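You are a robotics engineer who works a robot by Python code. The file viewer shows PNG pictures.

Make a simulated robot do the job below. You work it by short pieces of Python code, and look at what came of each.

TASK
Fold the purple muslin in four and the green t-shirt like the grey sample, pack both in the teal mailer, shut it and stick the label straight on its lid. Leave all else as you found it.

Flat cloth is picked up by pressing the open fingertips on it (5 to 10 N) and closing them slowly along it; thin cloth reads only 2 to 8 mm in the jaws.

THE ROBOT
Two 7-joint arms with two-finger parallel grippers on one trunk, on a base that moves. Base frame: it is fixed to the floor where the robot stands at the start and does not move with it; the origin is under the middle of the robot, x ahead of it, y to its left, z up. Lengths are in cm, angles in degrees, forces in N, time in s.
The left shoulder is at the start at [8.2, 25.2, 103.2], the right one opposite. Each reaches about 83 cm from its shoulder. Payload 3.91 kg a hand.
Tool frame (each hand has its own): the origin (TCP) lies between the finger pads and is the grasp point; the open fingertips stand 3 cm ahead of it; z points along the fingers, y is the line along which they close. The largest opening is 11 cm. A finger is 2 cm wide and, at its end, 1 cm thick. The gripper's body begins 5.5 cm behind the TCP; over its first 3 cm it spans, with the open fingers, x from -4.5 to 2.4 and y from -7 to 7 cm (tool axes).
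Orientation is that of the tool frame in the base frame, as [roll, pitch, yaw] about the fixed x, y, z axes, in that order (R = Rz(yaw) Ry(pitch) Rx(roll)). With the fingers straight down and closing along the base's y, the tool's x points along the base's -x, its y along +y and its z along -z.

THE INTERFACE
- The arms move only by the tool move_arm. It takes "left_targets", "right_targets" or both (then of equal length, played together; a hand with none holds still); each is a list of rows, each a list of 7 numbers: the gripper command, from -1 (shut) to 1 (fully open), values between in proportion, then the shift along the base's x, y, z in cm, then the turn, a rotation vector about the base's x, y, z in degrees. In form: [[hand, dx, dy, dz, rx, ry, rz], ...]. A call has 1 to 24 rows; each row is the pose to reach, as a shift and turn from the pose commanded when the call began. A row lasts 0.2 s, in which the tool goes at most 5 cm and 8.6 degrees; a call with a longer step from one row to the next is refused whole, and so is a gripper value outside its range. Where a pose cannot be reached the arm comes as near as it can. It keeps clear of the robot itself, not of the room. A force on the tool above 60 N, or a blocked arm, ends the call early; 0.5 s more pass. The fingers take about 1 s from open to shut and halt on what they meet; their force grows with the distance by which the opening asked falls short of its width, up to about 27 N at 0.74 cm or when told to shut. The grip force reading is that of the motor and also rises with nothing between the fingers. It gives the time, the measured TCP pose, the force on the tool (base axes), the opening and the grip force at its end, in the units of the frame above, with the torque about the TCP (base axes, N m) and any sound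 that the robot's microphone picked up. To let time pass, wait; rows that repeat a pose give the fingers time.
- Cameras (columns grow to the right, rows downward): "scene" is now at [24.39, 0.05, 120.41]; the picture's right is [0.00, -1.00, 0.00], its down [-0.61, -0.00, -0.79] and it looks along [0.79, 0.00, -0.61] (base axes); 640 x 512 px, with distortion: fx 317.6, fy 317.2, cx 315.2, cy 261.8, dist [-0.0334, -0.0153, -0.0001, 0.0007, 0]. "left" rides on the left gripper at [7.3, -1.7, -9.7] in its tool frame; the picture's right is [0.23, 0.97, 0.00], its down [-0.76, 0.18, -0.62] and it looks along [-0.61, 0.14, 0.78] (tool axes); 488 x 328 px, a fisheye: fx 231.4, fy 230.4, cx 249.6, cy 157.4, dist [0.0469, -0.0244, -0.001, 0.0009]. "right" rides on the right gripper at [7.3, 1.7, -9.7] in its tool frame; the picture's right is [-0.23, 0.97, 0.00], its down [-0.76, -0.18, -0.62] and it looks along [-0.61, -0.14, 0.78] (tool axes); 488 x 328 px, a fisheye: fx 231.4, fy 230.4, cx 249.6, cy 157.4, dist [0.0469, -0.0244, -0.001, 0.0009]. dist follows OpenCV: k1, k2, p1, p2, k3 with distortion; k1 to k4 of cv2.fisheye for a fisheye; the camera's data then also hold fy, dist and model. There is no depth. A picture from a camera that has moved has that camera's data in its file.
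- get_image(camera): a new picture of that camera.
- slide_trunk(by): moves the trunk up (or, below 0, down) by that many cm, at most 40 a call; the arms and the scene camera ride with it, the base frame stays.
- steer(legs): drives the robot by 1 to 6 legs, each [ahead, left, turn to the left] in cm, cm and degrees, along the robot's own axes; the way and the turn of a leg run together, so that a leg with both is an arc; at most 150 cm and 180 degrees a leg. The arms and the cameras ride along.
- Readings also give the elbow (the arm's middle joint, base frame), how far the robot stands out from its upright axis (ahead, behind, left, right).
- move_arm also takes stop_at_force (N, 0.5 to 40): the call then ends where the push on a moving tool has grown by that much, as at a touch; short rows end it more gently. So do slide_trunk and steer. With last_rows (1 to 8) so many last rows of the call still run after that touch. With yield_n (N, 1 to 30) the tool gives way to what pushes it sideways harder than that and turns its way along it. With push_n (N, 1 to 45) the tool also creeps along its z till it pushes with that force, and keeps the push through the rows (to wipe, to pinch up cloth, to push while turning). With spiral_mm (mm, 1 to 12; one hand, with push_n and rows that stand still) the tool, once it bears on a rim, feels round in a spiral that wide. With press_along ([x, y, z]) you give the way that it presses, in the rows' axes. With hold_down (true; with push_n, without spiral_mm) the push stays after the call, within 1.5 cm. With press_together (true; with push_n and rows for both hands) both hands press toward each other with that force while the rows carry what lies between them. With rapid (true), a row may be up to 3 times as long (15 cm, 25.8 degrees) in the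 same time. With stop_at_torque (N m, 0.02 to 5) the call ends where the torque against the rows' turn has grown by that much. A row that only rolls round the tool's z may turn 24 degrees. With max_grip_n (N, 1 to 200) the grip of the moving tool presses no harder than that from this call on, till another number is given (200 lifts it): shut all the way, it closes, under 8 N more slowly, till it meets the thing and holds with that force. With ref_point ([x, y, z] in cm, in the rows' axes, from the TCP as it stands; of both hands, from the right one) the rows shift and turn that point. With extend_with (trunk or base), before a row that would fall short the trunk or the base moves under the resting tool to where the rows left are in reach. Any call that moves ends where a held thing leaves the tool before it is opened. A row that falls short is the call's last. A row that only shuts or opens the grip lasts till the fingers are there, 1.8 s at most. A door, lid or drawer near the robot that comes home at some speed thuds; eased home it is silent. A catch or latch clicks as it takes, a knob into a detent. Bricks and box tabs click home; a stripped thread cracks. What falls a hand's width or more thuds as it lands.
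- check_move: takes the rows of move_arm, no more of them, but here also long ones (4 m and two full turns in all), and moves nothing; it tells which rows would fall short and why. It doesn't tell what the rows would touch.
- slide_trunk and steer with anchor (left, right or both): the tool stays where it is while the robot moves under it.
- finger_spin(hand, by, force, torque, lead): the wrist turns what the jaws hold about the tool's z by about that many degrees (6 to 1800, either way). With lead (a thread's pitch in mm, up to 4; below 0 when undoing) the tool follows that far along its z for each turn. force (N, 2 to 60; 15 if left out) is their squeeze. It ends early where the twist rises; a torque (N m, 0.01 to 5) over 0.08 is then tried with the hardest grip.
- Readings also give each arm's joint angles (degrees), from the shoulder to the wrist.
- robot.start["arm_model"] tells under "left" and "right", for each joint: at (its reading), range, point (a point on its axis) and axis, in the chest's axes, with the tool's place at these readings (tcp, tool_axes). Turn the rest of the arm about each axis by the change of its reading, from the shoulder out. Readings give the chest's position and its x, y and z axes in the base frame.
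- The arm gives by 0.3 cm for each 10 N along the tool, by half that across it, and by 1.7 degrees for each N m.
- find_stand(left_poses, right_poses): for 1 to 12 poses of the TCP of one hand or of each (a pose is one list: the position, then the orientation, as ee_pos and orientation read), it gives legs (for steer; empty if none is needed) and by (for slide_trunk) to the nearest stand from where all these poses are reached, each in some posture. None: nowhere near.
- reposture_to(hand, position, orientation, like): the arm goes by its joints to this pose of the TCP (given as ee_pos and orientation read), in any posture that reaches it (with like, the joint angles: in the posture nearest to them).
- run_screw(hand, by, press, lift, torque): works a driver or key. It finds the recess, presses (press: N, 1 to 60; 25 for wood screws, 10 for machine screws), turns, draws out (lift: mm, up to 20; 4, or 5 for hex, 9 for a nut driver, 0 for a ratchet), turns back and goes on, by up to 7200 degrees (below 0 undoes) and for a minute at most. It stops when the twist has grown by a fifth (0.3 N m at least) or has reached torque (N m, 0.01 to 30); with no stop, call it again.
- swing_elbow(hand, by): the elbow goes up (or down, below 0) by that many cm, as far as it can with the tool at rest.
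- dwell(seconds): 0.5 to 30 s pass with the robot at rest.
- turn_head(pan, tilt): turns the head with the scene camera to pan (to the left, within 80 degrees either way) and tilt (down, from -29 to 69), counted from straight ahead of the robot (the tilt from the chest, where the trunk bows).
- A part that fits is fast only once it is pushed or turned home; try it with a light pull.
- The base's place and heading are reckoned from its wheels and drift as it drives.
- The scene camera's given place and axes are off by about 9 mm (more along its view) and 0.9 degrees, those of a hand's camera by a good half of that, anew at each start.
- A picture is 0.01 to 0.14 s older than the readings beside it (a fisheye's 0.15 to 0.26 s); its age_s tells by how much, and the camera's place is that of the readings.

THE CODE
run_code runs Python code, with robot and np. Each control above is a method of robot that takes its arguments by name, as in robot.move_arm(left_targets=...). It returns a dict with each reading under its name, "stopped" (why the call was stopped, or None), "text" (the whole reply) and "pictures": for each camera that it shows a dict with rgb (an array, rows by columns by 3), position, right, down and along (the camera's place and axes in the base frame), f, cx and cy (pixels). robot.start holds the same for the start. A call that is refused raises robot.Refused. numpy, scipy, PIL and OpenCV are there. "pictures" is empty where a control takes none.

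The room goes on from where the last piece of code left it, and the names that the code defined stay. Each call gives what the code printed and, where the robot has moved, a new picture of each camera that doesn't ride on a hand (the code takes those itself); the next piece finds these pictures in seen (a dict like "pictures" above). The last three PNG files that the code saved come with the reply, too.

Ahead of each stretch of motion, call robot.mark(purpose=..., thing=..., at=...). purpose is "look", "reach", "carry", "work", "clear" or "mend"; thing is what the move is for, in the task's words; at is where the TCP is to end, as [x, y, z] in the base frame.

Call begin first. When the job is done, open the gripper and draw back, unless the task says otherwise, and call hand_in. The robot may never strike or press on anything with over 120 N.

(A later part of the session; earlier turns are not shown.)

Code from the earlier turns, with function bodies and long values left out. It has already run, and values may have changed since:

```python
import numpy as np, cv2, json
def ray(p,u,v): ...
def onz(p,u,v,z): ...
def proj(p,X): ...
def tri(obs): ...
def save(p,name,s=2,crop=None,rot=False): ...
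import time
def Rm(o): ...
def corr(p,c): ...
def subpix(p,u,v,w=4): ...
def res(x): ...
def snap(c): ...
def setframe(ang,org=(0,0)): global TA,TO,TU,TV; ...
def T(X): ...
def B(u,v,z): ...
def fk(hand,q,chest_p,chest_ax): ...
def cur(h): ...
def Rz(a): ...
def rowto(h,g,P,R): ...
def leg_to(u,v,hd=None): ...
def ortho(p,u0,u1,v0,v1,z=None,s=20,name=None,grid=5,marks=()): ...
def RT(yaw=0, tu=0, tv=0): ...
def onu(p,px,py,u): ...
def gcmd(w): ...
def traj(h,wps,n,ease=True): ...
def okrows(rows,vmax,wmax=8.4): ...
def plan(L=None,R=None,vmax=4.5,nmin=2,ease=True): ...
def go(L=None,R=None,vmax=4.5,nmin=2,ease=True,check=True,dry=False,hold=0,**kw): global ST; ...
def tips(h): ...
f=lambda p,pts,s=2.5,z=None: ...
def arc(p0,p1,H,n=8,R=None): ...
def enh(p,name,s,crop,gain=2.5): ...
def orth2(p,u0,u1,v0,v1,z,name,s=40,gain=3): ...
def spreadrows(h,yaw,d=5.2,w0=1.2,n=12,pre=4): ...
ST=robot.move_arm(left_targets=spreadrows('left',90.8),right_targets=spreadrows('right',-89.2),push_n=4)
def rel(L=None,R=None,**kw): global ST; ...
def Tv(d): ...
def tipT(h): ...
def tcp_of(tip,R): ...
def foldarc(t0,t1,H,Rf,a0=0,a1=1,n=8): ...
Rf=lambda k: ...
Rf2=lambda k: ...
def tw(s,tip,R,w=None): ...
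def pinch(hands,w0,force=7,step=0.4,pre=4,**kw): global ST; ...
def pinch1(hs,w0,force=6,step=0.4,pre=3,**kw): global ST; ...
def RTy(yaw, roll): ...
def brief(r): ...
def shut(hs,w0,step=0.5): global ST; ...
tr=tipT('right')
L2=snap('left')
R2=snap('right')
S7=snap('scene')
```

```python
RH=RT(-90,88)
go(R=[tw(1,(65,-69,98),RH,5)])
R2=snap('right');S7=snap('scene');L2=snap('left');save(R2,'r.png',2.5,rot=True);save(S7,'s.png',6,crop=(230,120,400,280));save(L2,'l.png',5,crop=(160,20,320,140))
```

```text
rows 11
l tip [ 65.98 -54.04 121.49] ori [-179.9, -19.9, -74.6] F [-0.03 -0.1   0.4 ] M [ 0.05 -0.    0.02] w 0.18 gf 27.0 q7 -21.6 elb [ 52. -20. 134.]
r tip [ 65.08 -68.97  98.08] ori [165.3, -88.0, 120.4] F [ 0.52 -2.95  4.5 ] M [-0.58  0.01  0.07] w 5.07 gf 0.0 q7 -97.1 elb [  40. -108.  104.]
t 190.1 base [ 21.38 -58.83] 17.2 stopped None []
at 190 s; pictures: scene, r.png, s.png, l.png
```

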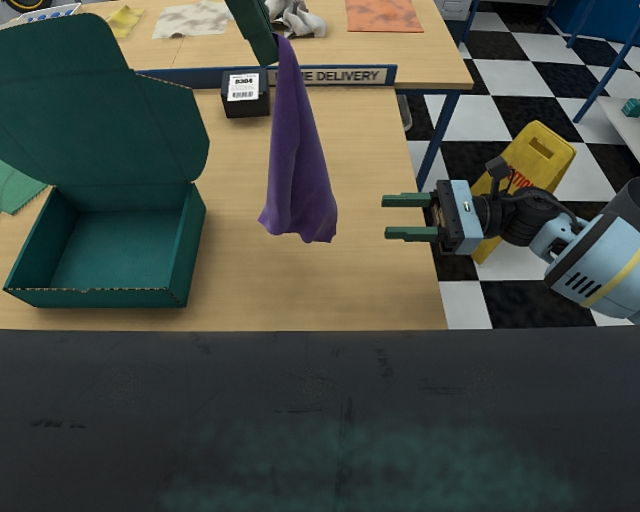

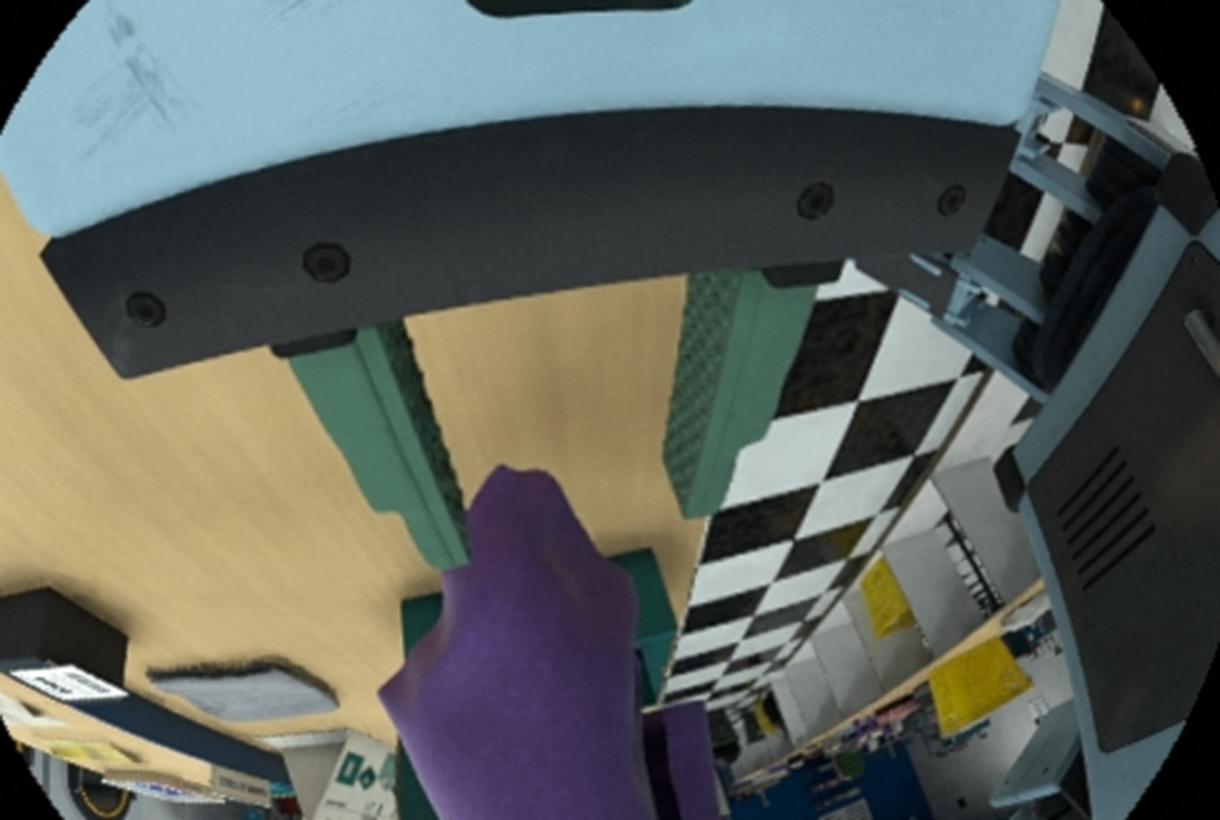

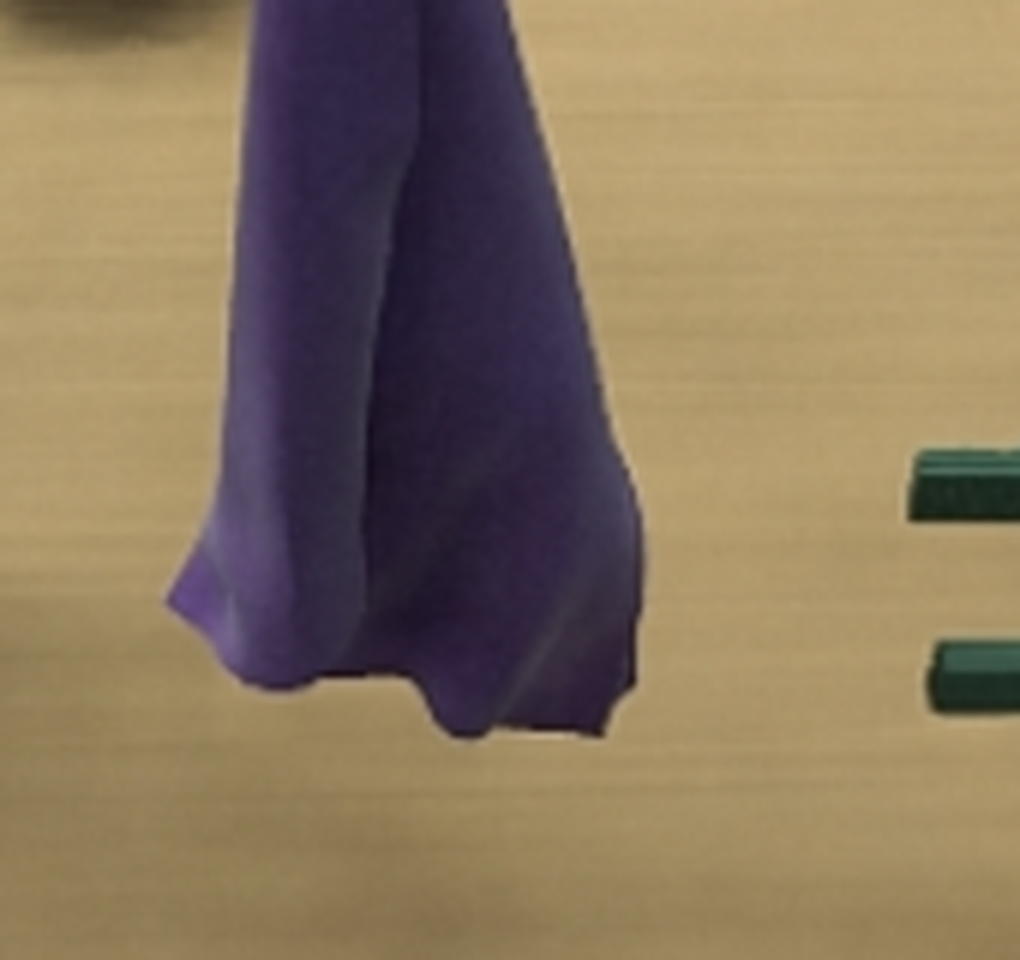

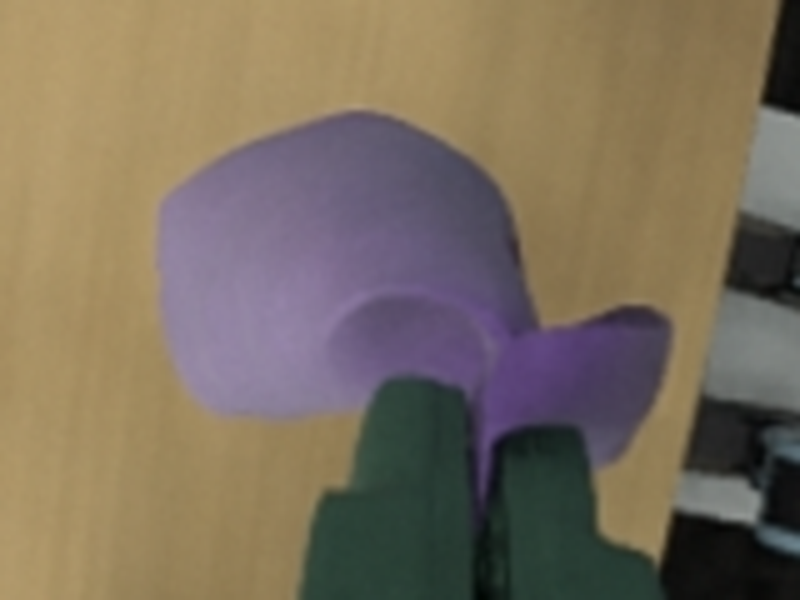

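```python
rr=lambda a,b:(488-a/2.5-.5,328-b/2.5-.5)
ss=lambda a,b:(230+a/6-.5,120+b/6-.5)
R2s=R2
cr={'tip':rr(502,465),'tip2':rr(545,472),'far':rr(380,692),'mid':rr(443,572),'nearbulge':rr(625,570),'pleat':rr(703,703),'pleat2':rr(645,713)}
cs={'tip':ss(604,735),'left':ss(166,601),'b1':ss(465,740),'b2':ss(637,685),'pleat':ss(285,692),'side':ss(640,510)}
for a,pa in cr.items():
    for b,pb in cs.items():
        X,e=tri([(R2,*pa),(S7,*pb)])
        if e[0]<0.6: print(a,b,T(X),e,'dist to hold',round(np.linalg.norm(T(X)-tipT('left')),1))
print([T(onz(R2,*rr(a,b),83)) for a,b in [(150,680),(270,662),(340,708),(235,720)]])
```

```text
tip tip [ 66.51 -60.42  89.51] [0.53, 0.53] dist to hold 32.6
tip b1 [ 67.2  -56.38  86.93] [0.12, 0.12] dist to hold 34.7
tip b2 [ 66.87 -61.53  90.76] [0.0, 0.0] dist to hold 31.6
tip2 tip [ 65.1  -60.54  90.79] [0.02, 0.02] dist to hold 31.4
tip2 b2 [ 65.53 -61.63  91.96] [0.46, 0.46] dist to hold 30.5
mid left [ 72.56 -46.34  87.14] [0.09, 0.09] dist to hold 35.8
mid side [ 69.75 -61.42  95.24] [0.01, 0.01] dist to hold 27.5
nearbulge tip [ 62.44 -60.22  95.68] [0.48, 0.48] dist to hold 26.8
nearbulge b1 [ 62.39 -56.75  94.45] [0.08, 0.08] dist to hold 27.4
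nearbulge b2 [ 62.98 -61.2   96.44] [0.02, 0.02] dist to hold 26.2
pleat pleat [ 59.83 -52.79 100.52] [0.01, 0.01] dist to hold 21.9
pleat2 left [ 62.52 -49.67  99.89] [0.29, 0.29] dist to hold 22.3
pleat2 side [ 63.83 -61.06 102.01] [0.24, 0.24] dist to hold 20.8
[array([118.33, -19.62,  83.  ]), array([ 98.03, -23.17,  83.  ]), array([98.08, -2.38, 83.  ]), array([117.1 ,   0.14,  83.  ])]
at 190 s; pictures: none, as the robot has not moved
```

```python
go(L=[tw(0.3,(66,-53,121),RT(135,-8)),tw(0.65,(66,-52,120.5),RT(190)),tw(1,(66,-52,120.5),RT(245))])
time.sleep(2)
R2=snap('right');S7=snap('scene');L2=snap('left');save(R2,'r.png',2.5);save(S7,'s.png',5,crop=(210,80,400,290));save(L2,'l.png',5,crop=(160,20,340,160))
```

```text
rows 29
l tip [ 66.03 -52.02 120.5 ] ori [179.9, 0.2, 80.6] F [ 0.14 -0.25  0.  ] M [ 0.02 -0.01 -0.04] w 0.18 gf 27.4 q7 123.0 elb [ 48. -27. 144.]
r tip [ 65.04 -68.99  98.02] ori [166.6, -87.9, 119.1] F [ 0.6  -2.66  4.6 ] M [-0.61  0.01  0.07] w 5.07 gf 0.0 q7 -96.9 elb [  40. -108.  104.]
t 197.0 base [ 21.38 -58.83] 17.2 stopped None []
at 200 s; pictures: scene, r.png, s.png, l.png
```

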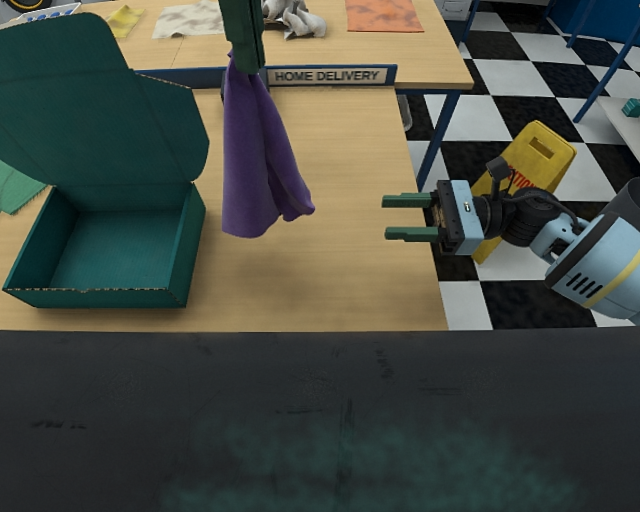

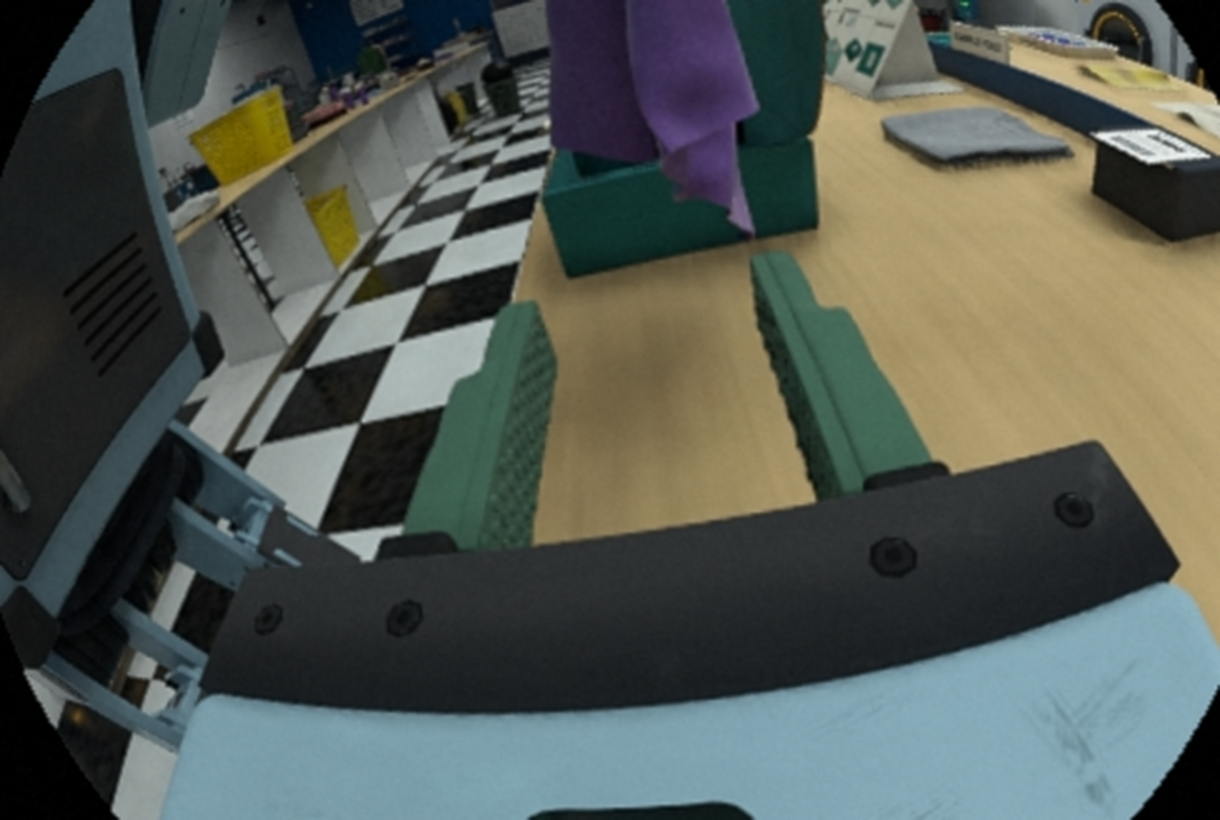

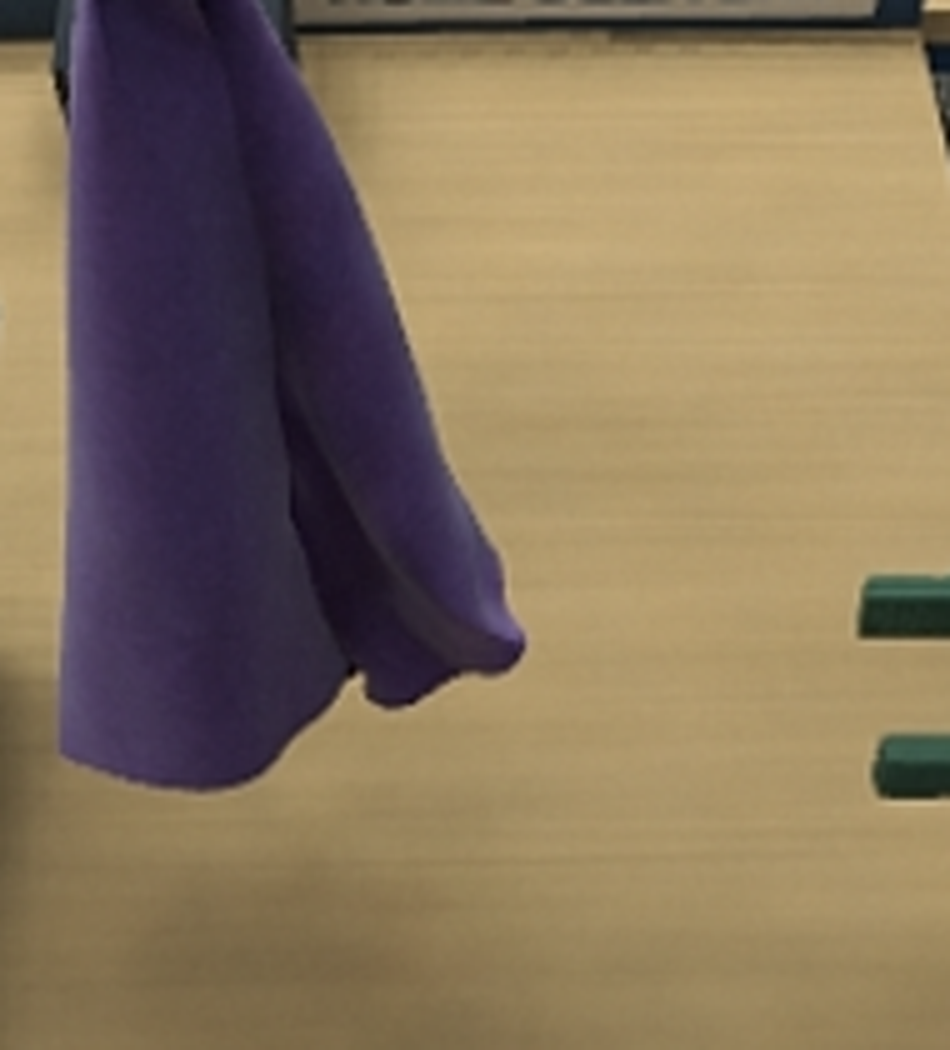

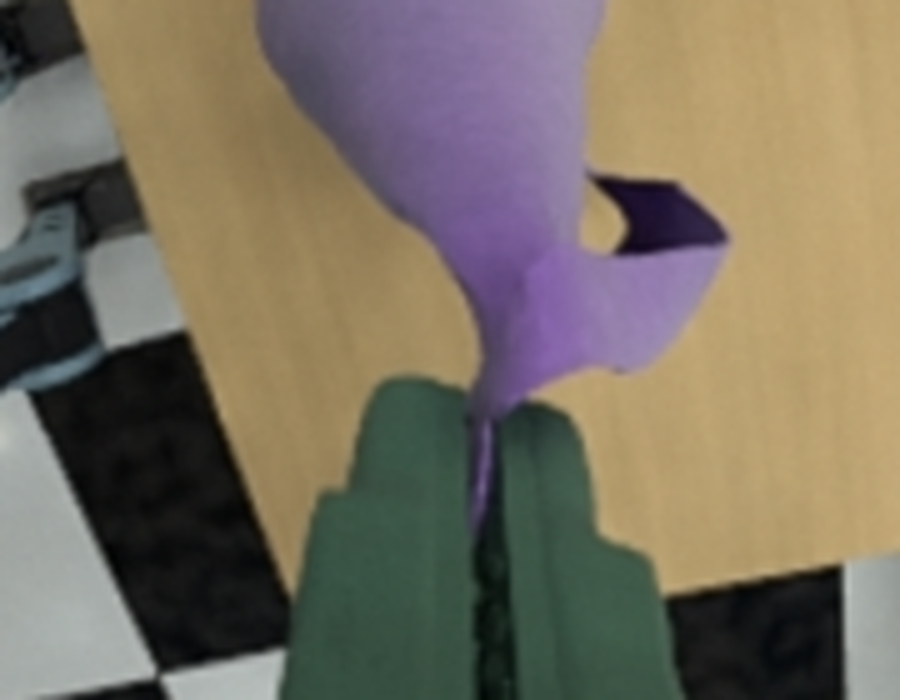

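```python
X,e=tri([(R2,760/2.5-.5,110/2.5-.5),(L2,160+728/5-.5,20+240/5-.5)]);print(T(X),e,np.linalg.norm(T(X)-tipT('left')))
X,e=tri([(R2,690/2.5-.5,135/2.5-.5),(L2,160+630/5-.5,20+370/5-.5),(S7,210+522/5-.5,80+650/5-.5)]);print(T(X),e)
X,e=tri([(R2,752/2.5-.5,235/2.5-.5),(L2,160+680/5-.5,20+183/5-.5)]);print(T(X),e,np.linalg.norm(T(X)-tipT('left')))
go(L=[tw(1,(66,-52,120.5),RT(150))])
time.sleep(2)
R2=snap('right');S7=snap('scene');L2=snap('left');save(R2,'r.png',5,crop=(180,0,380,150));save(S7,'s.png',5,crop=(210,80,400,290));save(L2,'l.png',5,crop=(160,0,340,160))
```

```text
[ 71.78 -56.99  99.63] [1.32, 1.32] 22.214468169983462
[ 67.77 -59.21  99.16] [0.54, 2.57, 2.29]
[ 71.12 -56.8   93.79] [1.65, 1.65] 27.609043621168272
rows 17
l tip [ 66.   -51.94 120.49] ori [179.9, -0.1, -14.3] F [-0.03 -0.1   0.1 ] M [-0.   -0.01  0.02] w 0.18 gf 27.5 q7 36.5 elb [ 51. -25. 139.]
r tip [ 65.05 -68.99  98.02] ori [166.5, -87.9, 119.2] F [ 0.41 -2.61  4.5 ] M [-0.59  0.01  0.06] w 5.07 gf 0.0 q7 -97.0 elb [  40. -108.  104.]
t 203.7 base [ 21.38 -58.83] 17.2 stopped None []
at 205 s; pictures: scene, r.png, s.png, l.png
```

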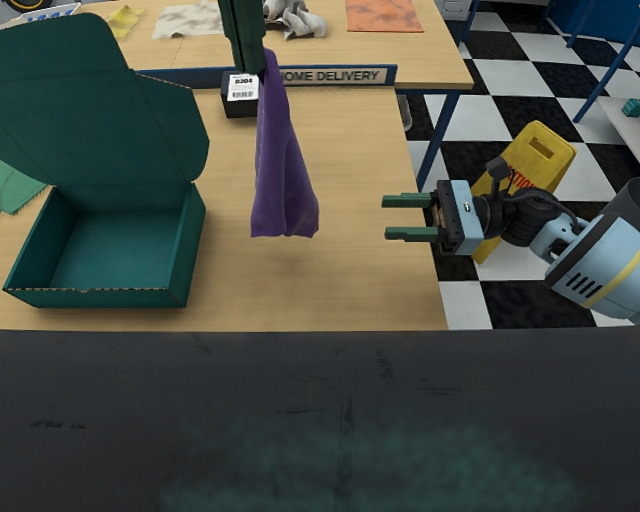

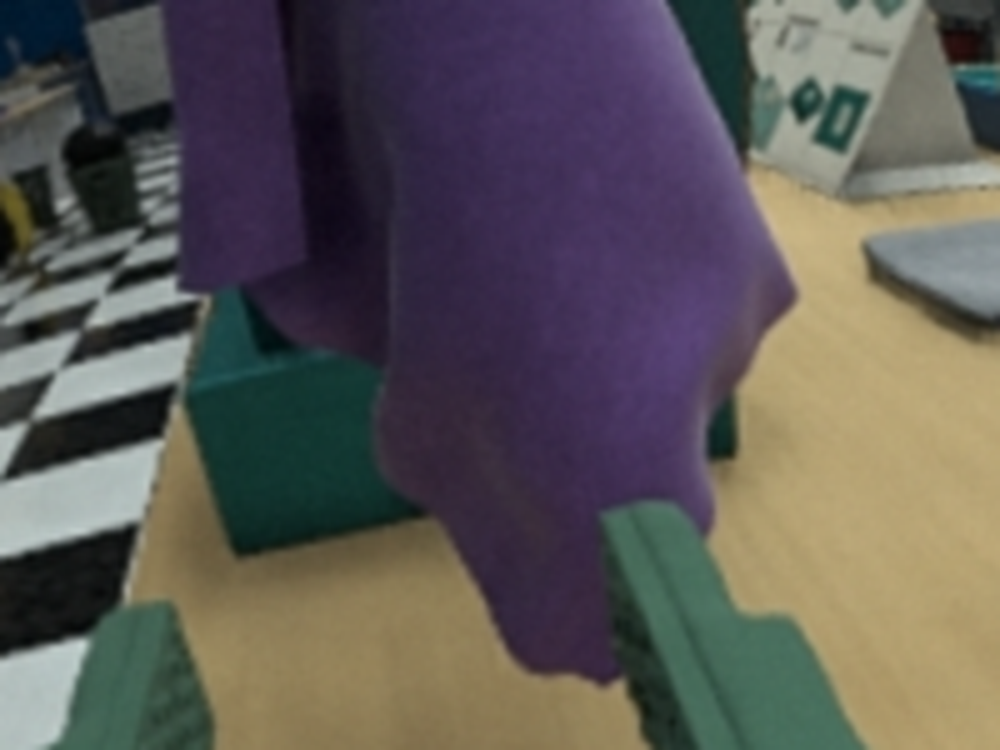

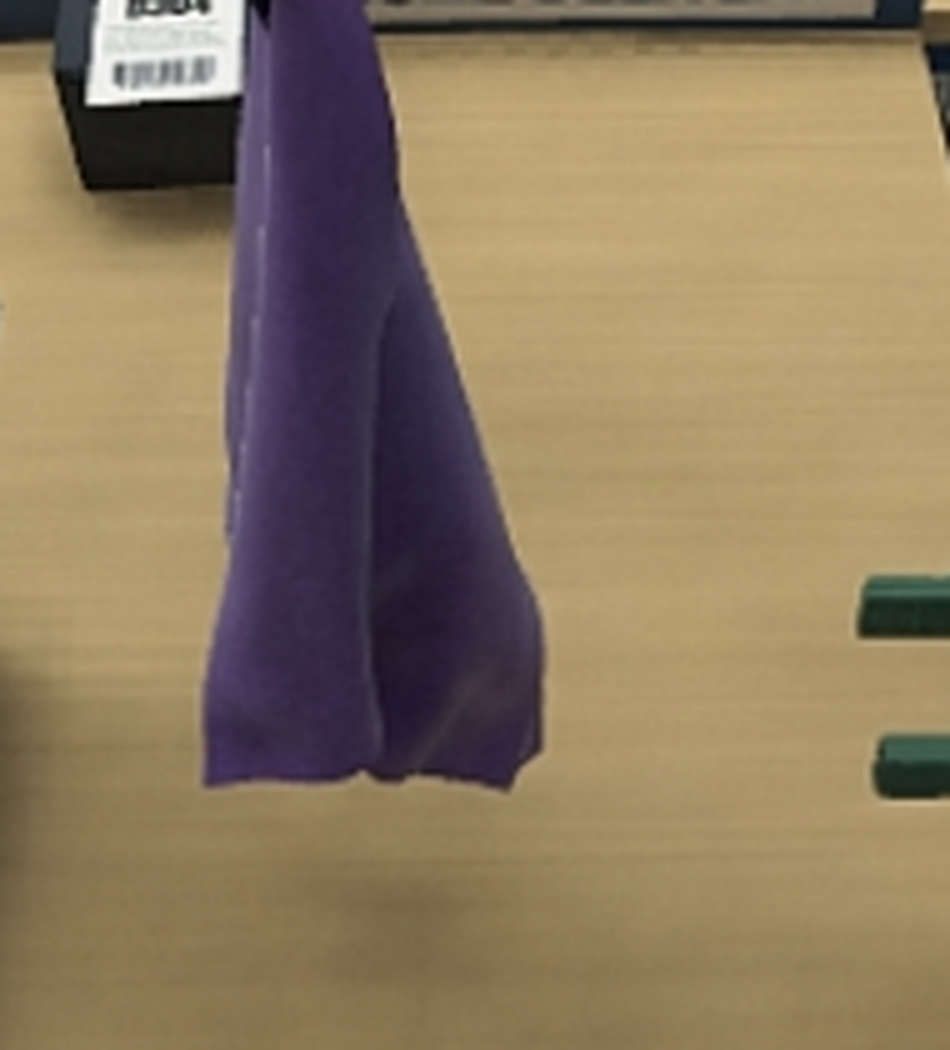

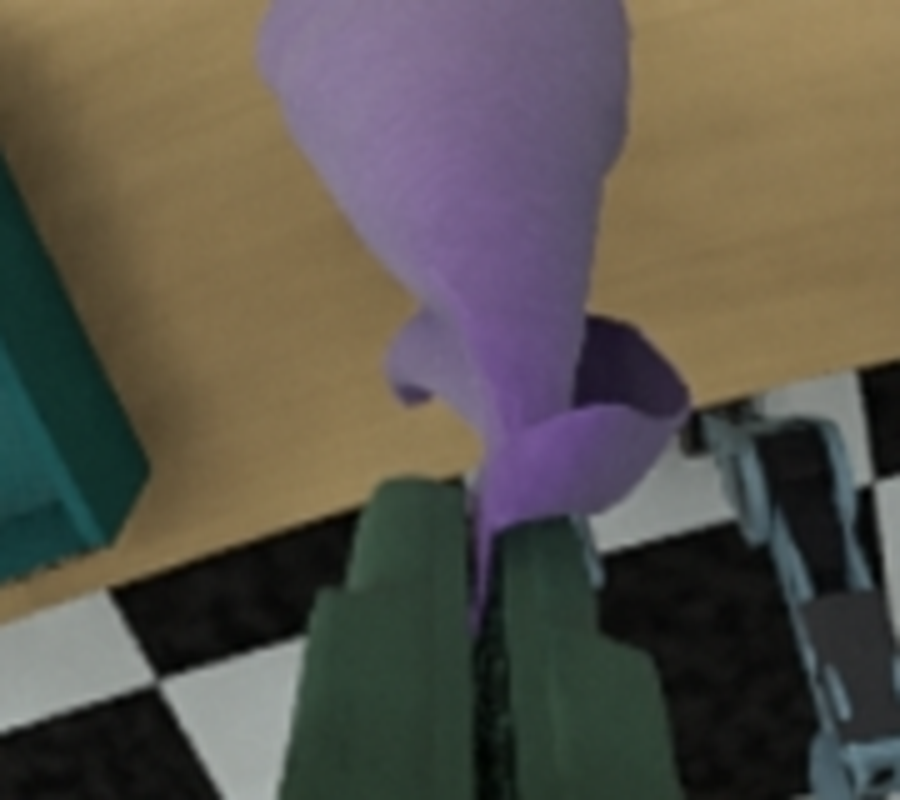

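```python
rp=lambda a,b:(R2,180+a/5-.5,b/5-.5); sp=lambda a,b:(S7,210+a/5-.5,80+b/5-.5); lp=lambda a,b:(L2,160+a/5-.5,b/5-.5)
for nm,o in [('K',[rp(303,262),sp(382,770)]),('K rl',[rp(303,262),lp(690,405)]),('K sl',[sp(382,770),lp(690,405)]),('bulge',[rp(182,290),sp(290,782)]),('bulge2',[rp(182,290),sp(207,784)]),('far',[rp(797,295),lp(258,50)]),('tip',[rp(610,685),sp(512,792)])]:
    X,e=tri(o);print(nm,T(X),e,round(np.linalg.norm(T(X)-tipT('left')),1))
# epipolar line of K from the right camera in the other two
o,d=ray(*rp(303,262));P=[o+d*t for t in np.arange(20,36,2)]
for q in P: print(T(q),(proj(S7,q)[0]+.5-[210,80])*5,(proj(L2,q)[0]+.5-[160,0])*5)
```

```text
K [ 62.8  -53.46  98.27] [1.0, 1.0] 22.5
K rl [ 61.63 -57.11 100.72] [2.48, 2.48] 20.9
K sl [ 59.24 -55.64 102.19] [1.41, 1.41] 19.9
bulge [ 60.51 -51.26  98.61] [0.35, 0.35] 22.6
bulge2 [ 60.3  -48.88  98.24] [0.65, 0.65] 23.2
far [ 74.33 -48.78  94.73] [2.55, 2.55] 27.3
tip [ 68.69 -57.11  87.34] [0.43, 0.43] 33.7
[ 64.3  -61.58 100.87] [650.66 645.87] [806.69 195.09]
[ 64.14 -59.65 100.4 ] [583.39 659.72] [735.81 211.99]
[ 63.97 -57.71  99.93] [517.13 673.39] [666.07 229.8 ]
[ 63.81 -55.77  99.45] [451.89 686.88] [597.91 248.33]
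[ 63.64 -53.83  98.98] [387.67 700.18] [531.7  267.37]
[ 63.48 -51.9   98.51] [324.48 713.3 ] [467.76 286.73]
[ 63.32 -49.96  98.04] [262.3  726.24] [406.31 306.24]
[ 63.15 -48.02  97.57] [201.13 739.  ] [347.52 325.73]
at 205 s; pictures: none, as the robot has not moved
```

```python
go(R=[tw(1,(62,-59.5,99.8),RH,4.5)],vmax=2.5)
time.sleep(1)
R3=snap('right');S8=snap('scene');save(R3,'r.png',3,crop=(100,0,420,220));save(S8,'s.png',6,crop=(230,140,390,280))
X,e=tri([rp(303,262),(R3,250,60)]);print(proj(R3,B(63.6,-53.5,98.9))[0]*3-[300,0],(proj(S8,B(63.6,-53.5,98.9))[0]-[230,140])*6)
```

```text
rows 6
l tip [ 65.99 -51.94 120.51] ori [179.9, -0.1, -14.2] F [ 0.32  0.02 -0.1 ] M [-0.02  0.05  0.02] w 0.18 gf 27.2 q7 36.5 elb [ 51. -25. 139.]
r tip [ 61.94 -59.48  99.79] ori [179.0, -88.4, 106.6] F [ 0.55 -2.85  4.8 ] M [-0.62 -0.    0.07] w 4.48 gf 0.0 q7 -89.6 elb [  43. -105.  103.]
t 206.2 base [ 21.38 -58.84] 17.2 stopped None []
[533.75 278.62] [328.98 480.53]
at 208 s; pictures: scene, r.png, s.png
```

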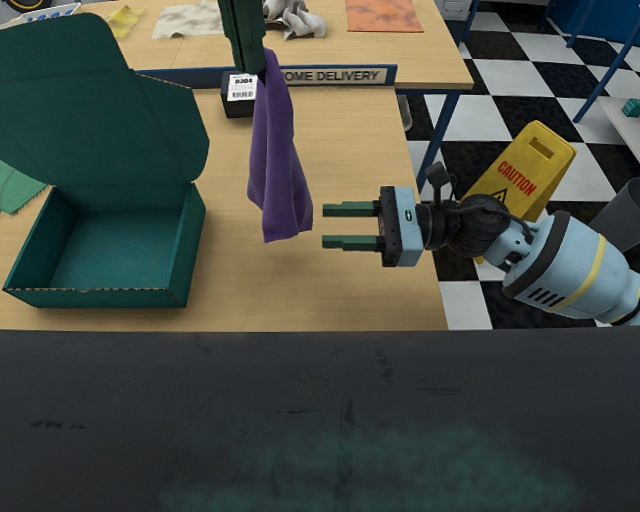

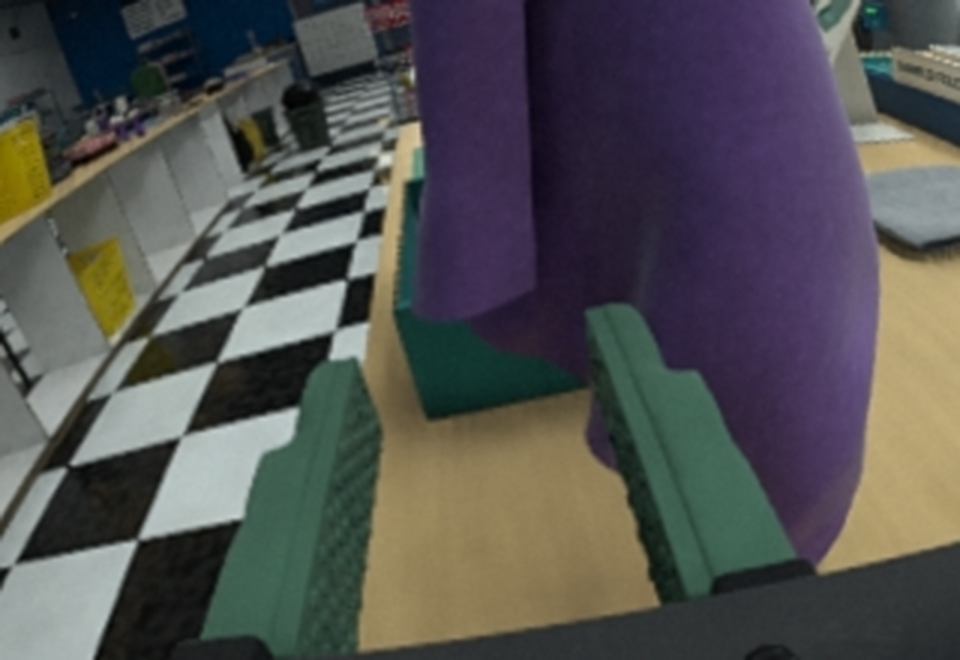

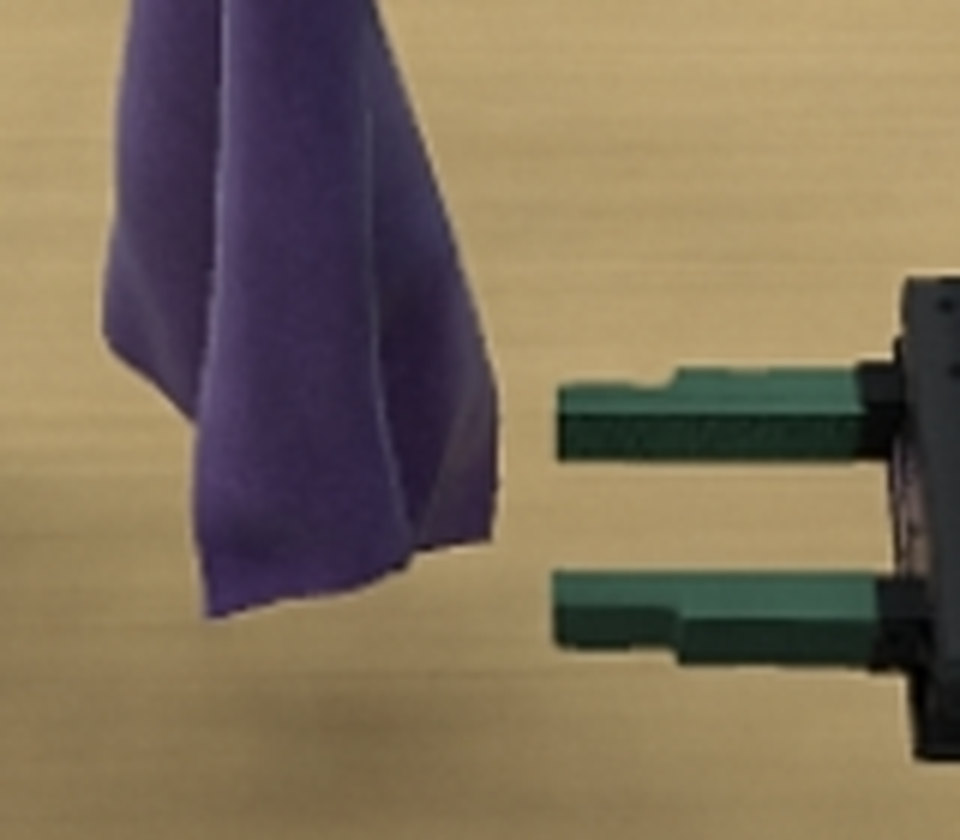

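```python
X,e=tri([(R3,100+535/3-.5,290/3-.5),(S8,230+412/6-.5,140+563/6-.5)]);print(T(X),e)
X,e=tri([(R3,100+415/3-.5,318/3-.5),(S8,230+210/6-.5,140+615/6-.5)]);print(T(X),e)
time.sleep(2)
R4=snap('right');S9=snap('scene');save(R4,'r.png',3,crop=(100,0,420,220));save(S9,'s.png',6,crop=(230,140,390,280))
```

```text
[ 62.63 -55.28  98.71] [1.08, 1.08]
[ 59.98 -50.81  97.56] [0.5, 0.5]
at 208 s; pictures: r.png, s.png
```

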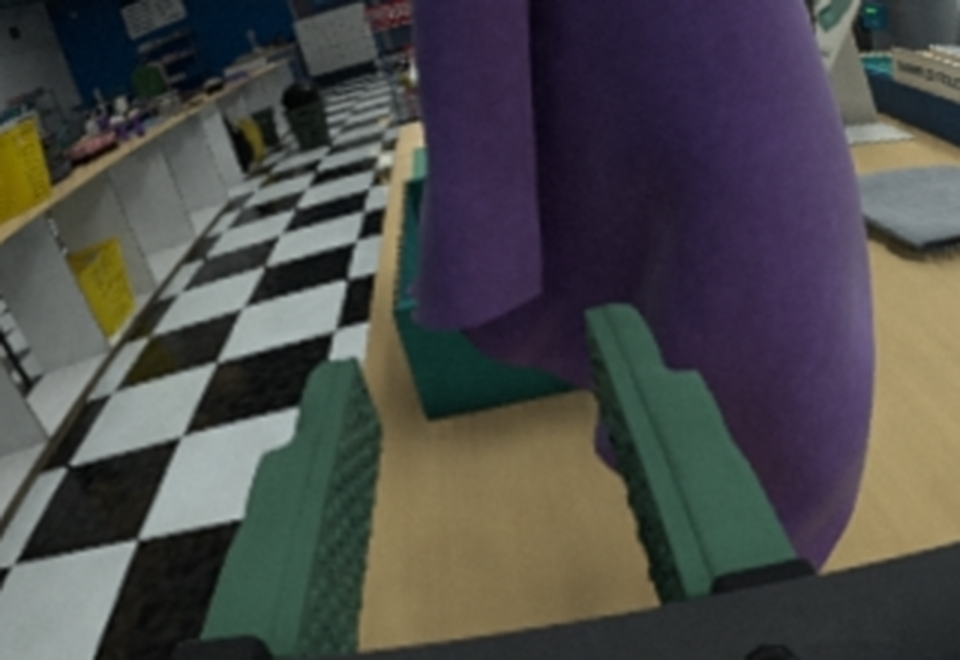

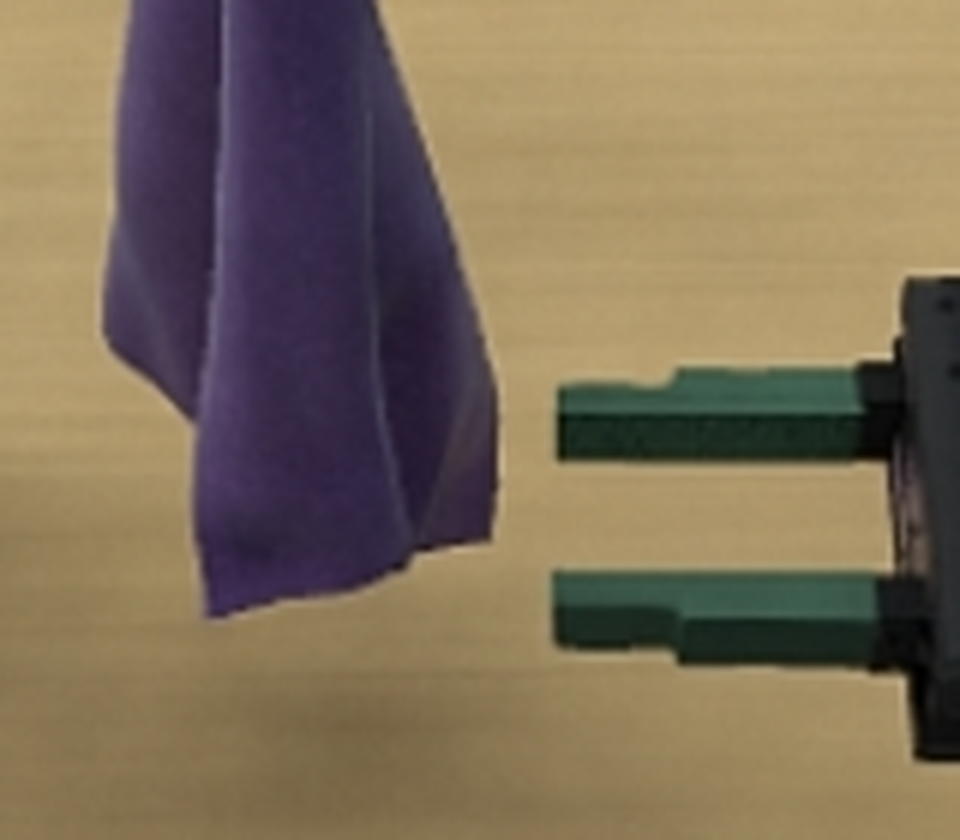

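```python
ST=robot.dwell(seconds=6)
R4=snap('right');S9=snap('scene');L4=snap('left');save(R4,'r.png',3,crop=(100,0,420,220));save(S9,'s.png',6,crop=(230,140,390,280));save(L4,'l.png',5,crop=(160,0,340,160))
```

```text
at 214 s; pictures: scene, r.png, s.png, l.png
```

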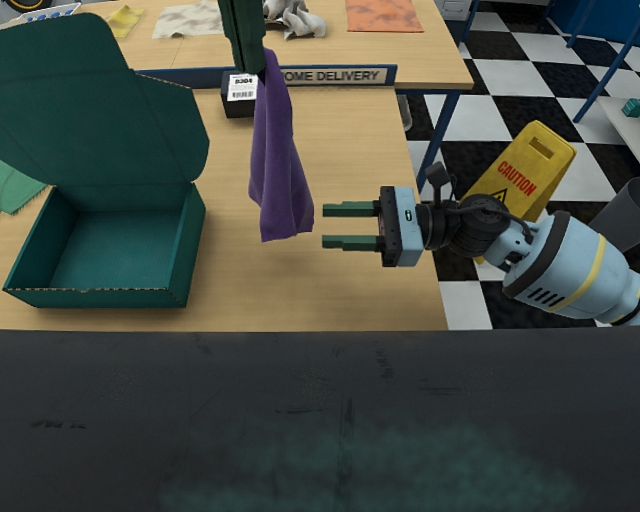

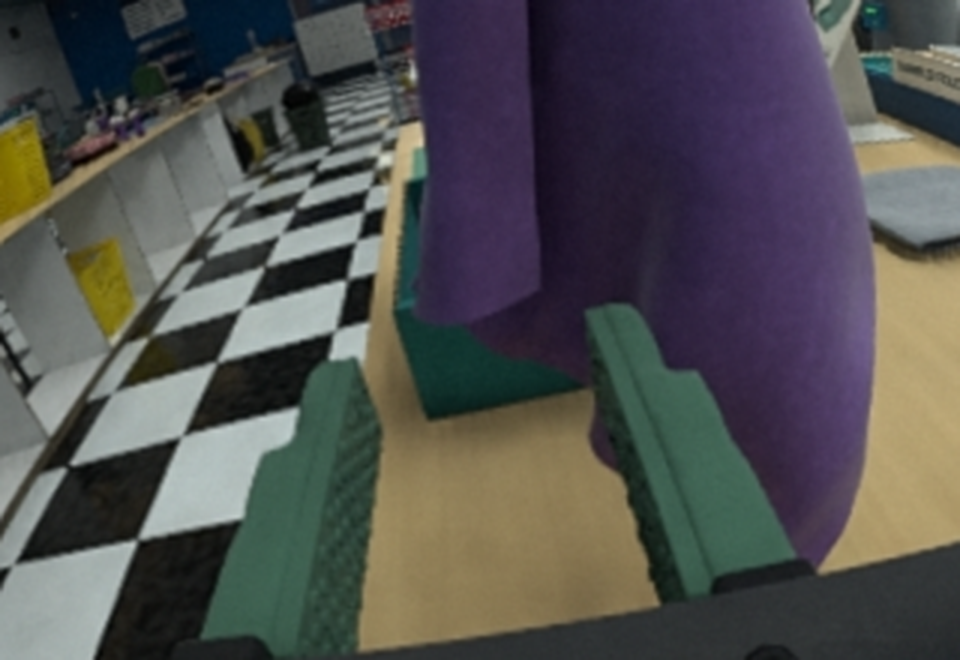

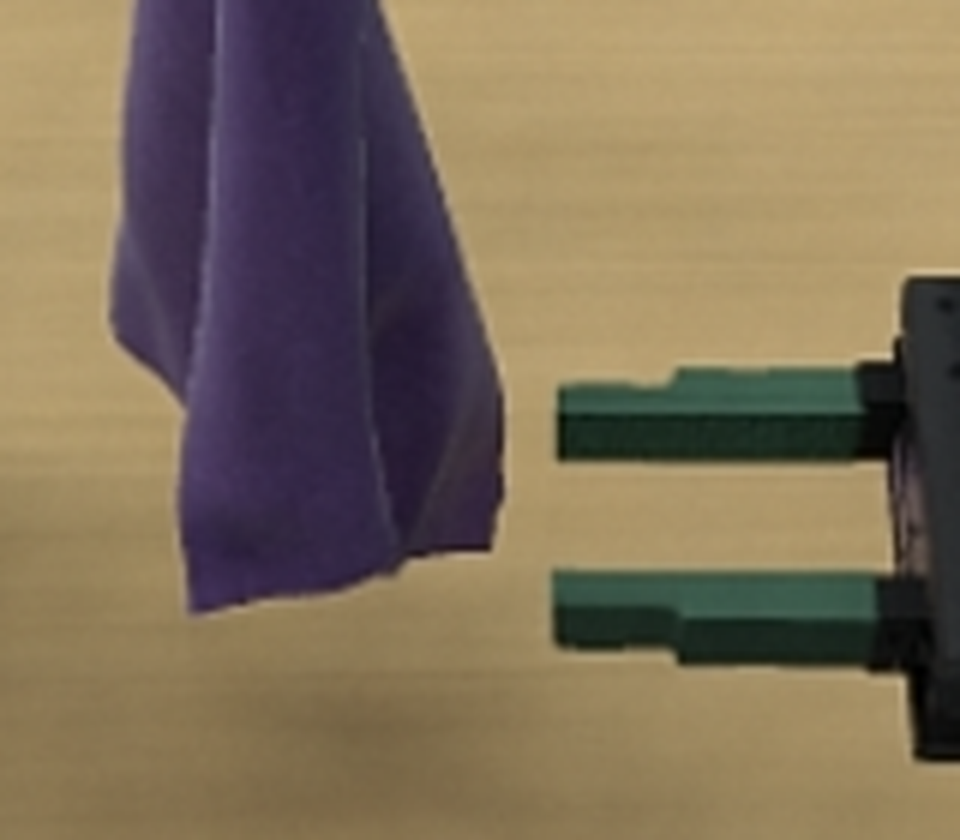

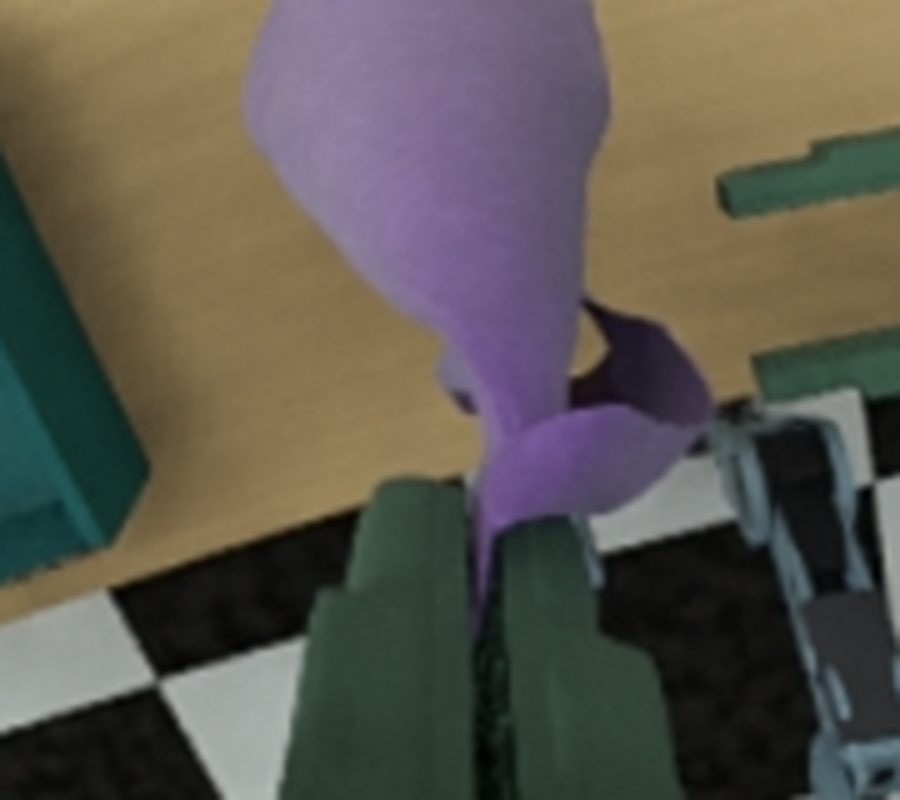

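```python
X,e=tri([(R4,100+540/3-.5,290/3-.5),(L4,160+585/5-.5,298/5-.5)]);K=T(X);print(K,e)
X,e=tri([(S9,230+400/6-.5,140+565/6-.5),(L4,160+710/5-.5,420/5-.5)]);print(T(X),e)
X,e=tri([(R4,100+470/3-.5,318/3-.5),(L4,160+695/5-.5,375/5-.5)]);print(T(X),e)
for t in tips('right'): print(T(t),(proj(L4,t)[0]+.5-[160,0])*5,(proj(S9,t)[0]+.5-[230,140])*6)
```

```text
[ 63.07 -55.15  99.55] [0.56, 0.56]
[ 58.92 -56.55 102.47] [0.91, 0.91]
[ 60.89 -57.59 100.61] [1.05, 1.05]
[ 59.71 -59.48 100.79] [761.97 363.69] [572.28 572.98]
[ 59.71 -59.53  98.8 ] [747.66 342.71] [572.98 620.21]
[ 64.19 -59.47 100.8 ] [732.37 214.32] [573.24 419.5 ]
[ 64.19 -59.53  98.8 ] [718.46 200.79] [573.88 470.07]
at 214 s; pictures: none, as the robot has not moved
```

```python
go(R=[tw(0.4,(61.5,-58,100.2),RH,5.2),tw(1,(61.5,-53.3,100.2),RH,5.2)],vmax=1.2)
R4=snap('right');S9=snap('scene');save(R4,'r.png',3,crop=(100,0,420,220));save(S9,'s.png',6,crop=(230,140,390,280))
```

```text
rows 9
l tip [ 66.   -51.94 120.5 ] ori [179.9, -0.1, -14.2] F [0. 0. 0.] M [0.   0.   0.02] w 0.18 gf 26.5 q7 36.5 elb [ 51. -25. 139.]
r tip [ 61.57 -53.32 100.17] ori [-170.7, -88.0, 96.3] F [ 0.27 -2.36  4.4 ] M [-0.58 -0.    0.03] w 5.25 gf 0.0 q7 -83.2 elb [  46. -102.  102.]
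t 216.3 base [ 21.37 -58.83] 17.2 stopped None []
at 217 s; pictures: scene, r.png, s.png
```

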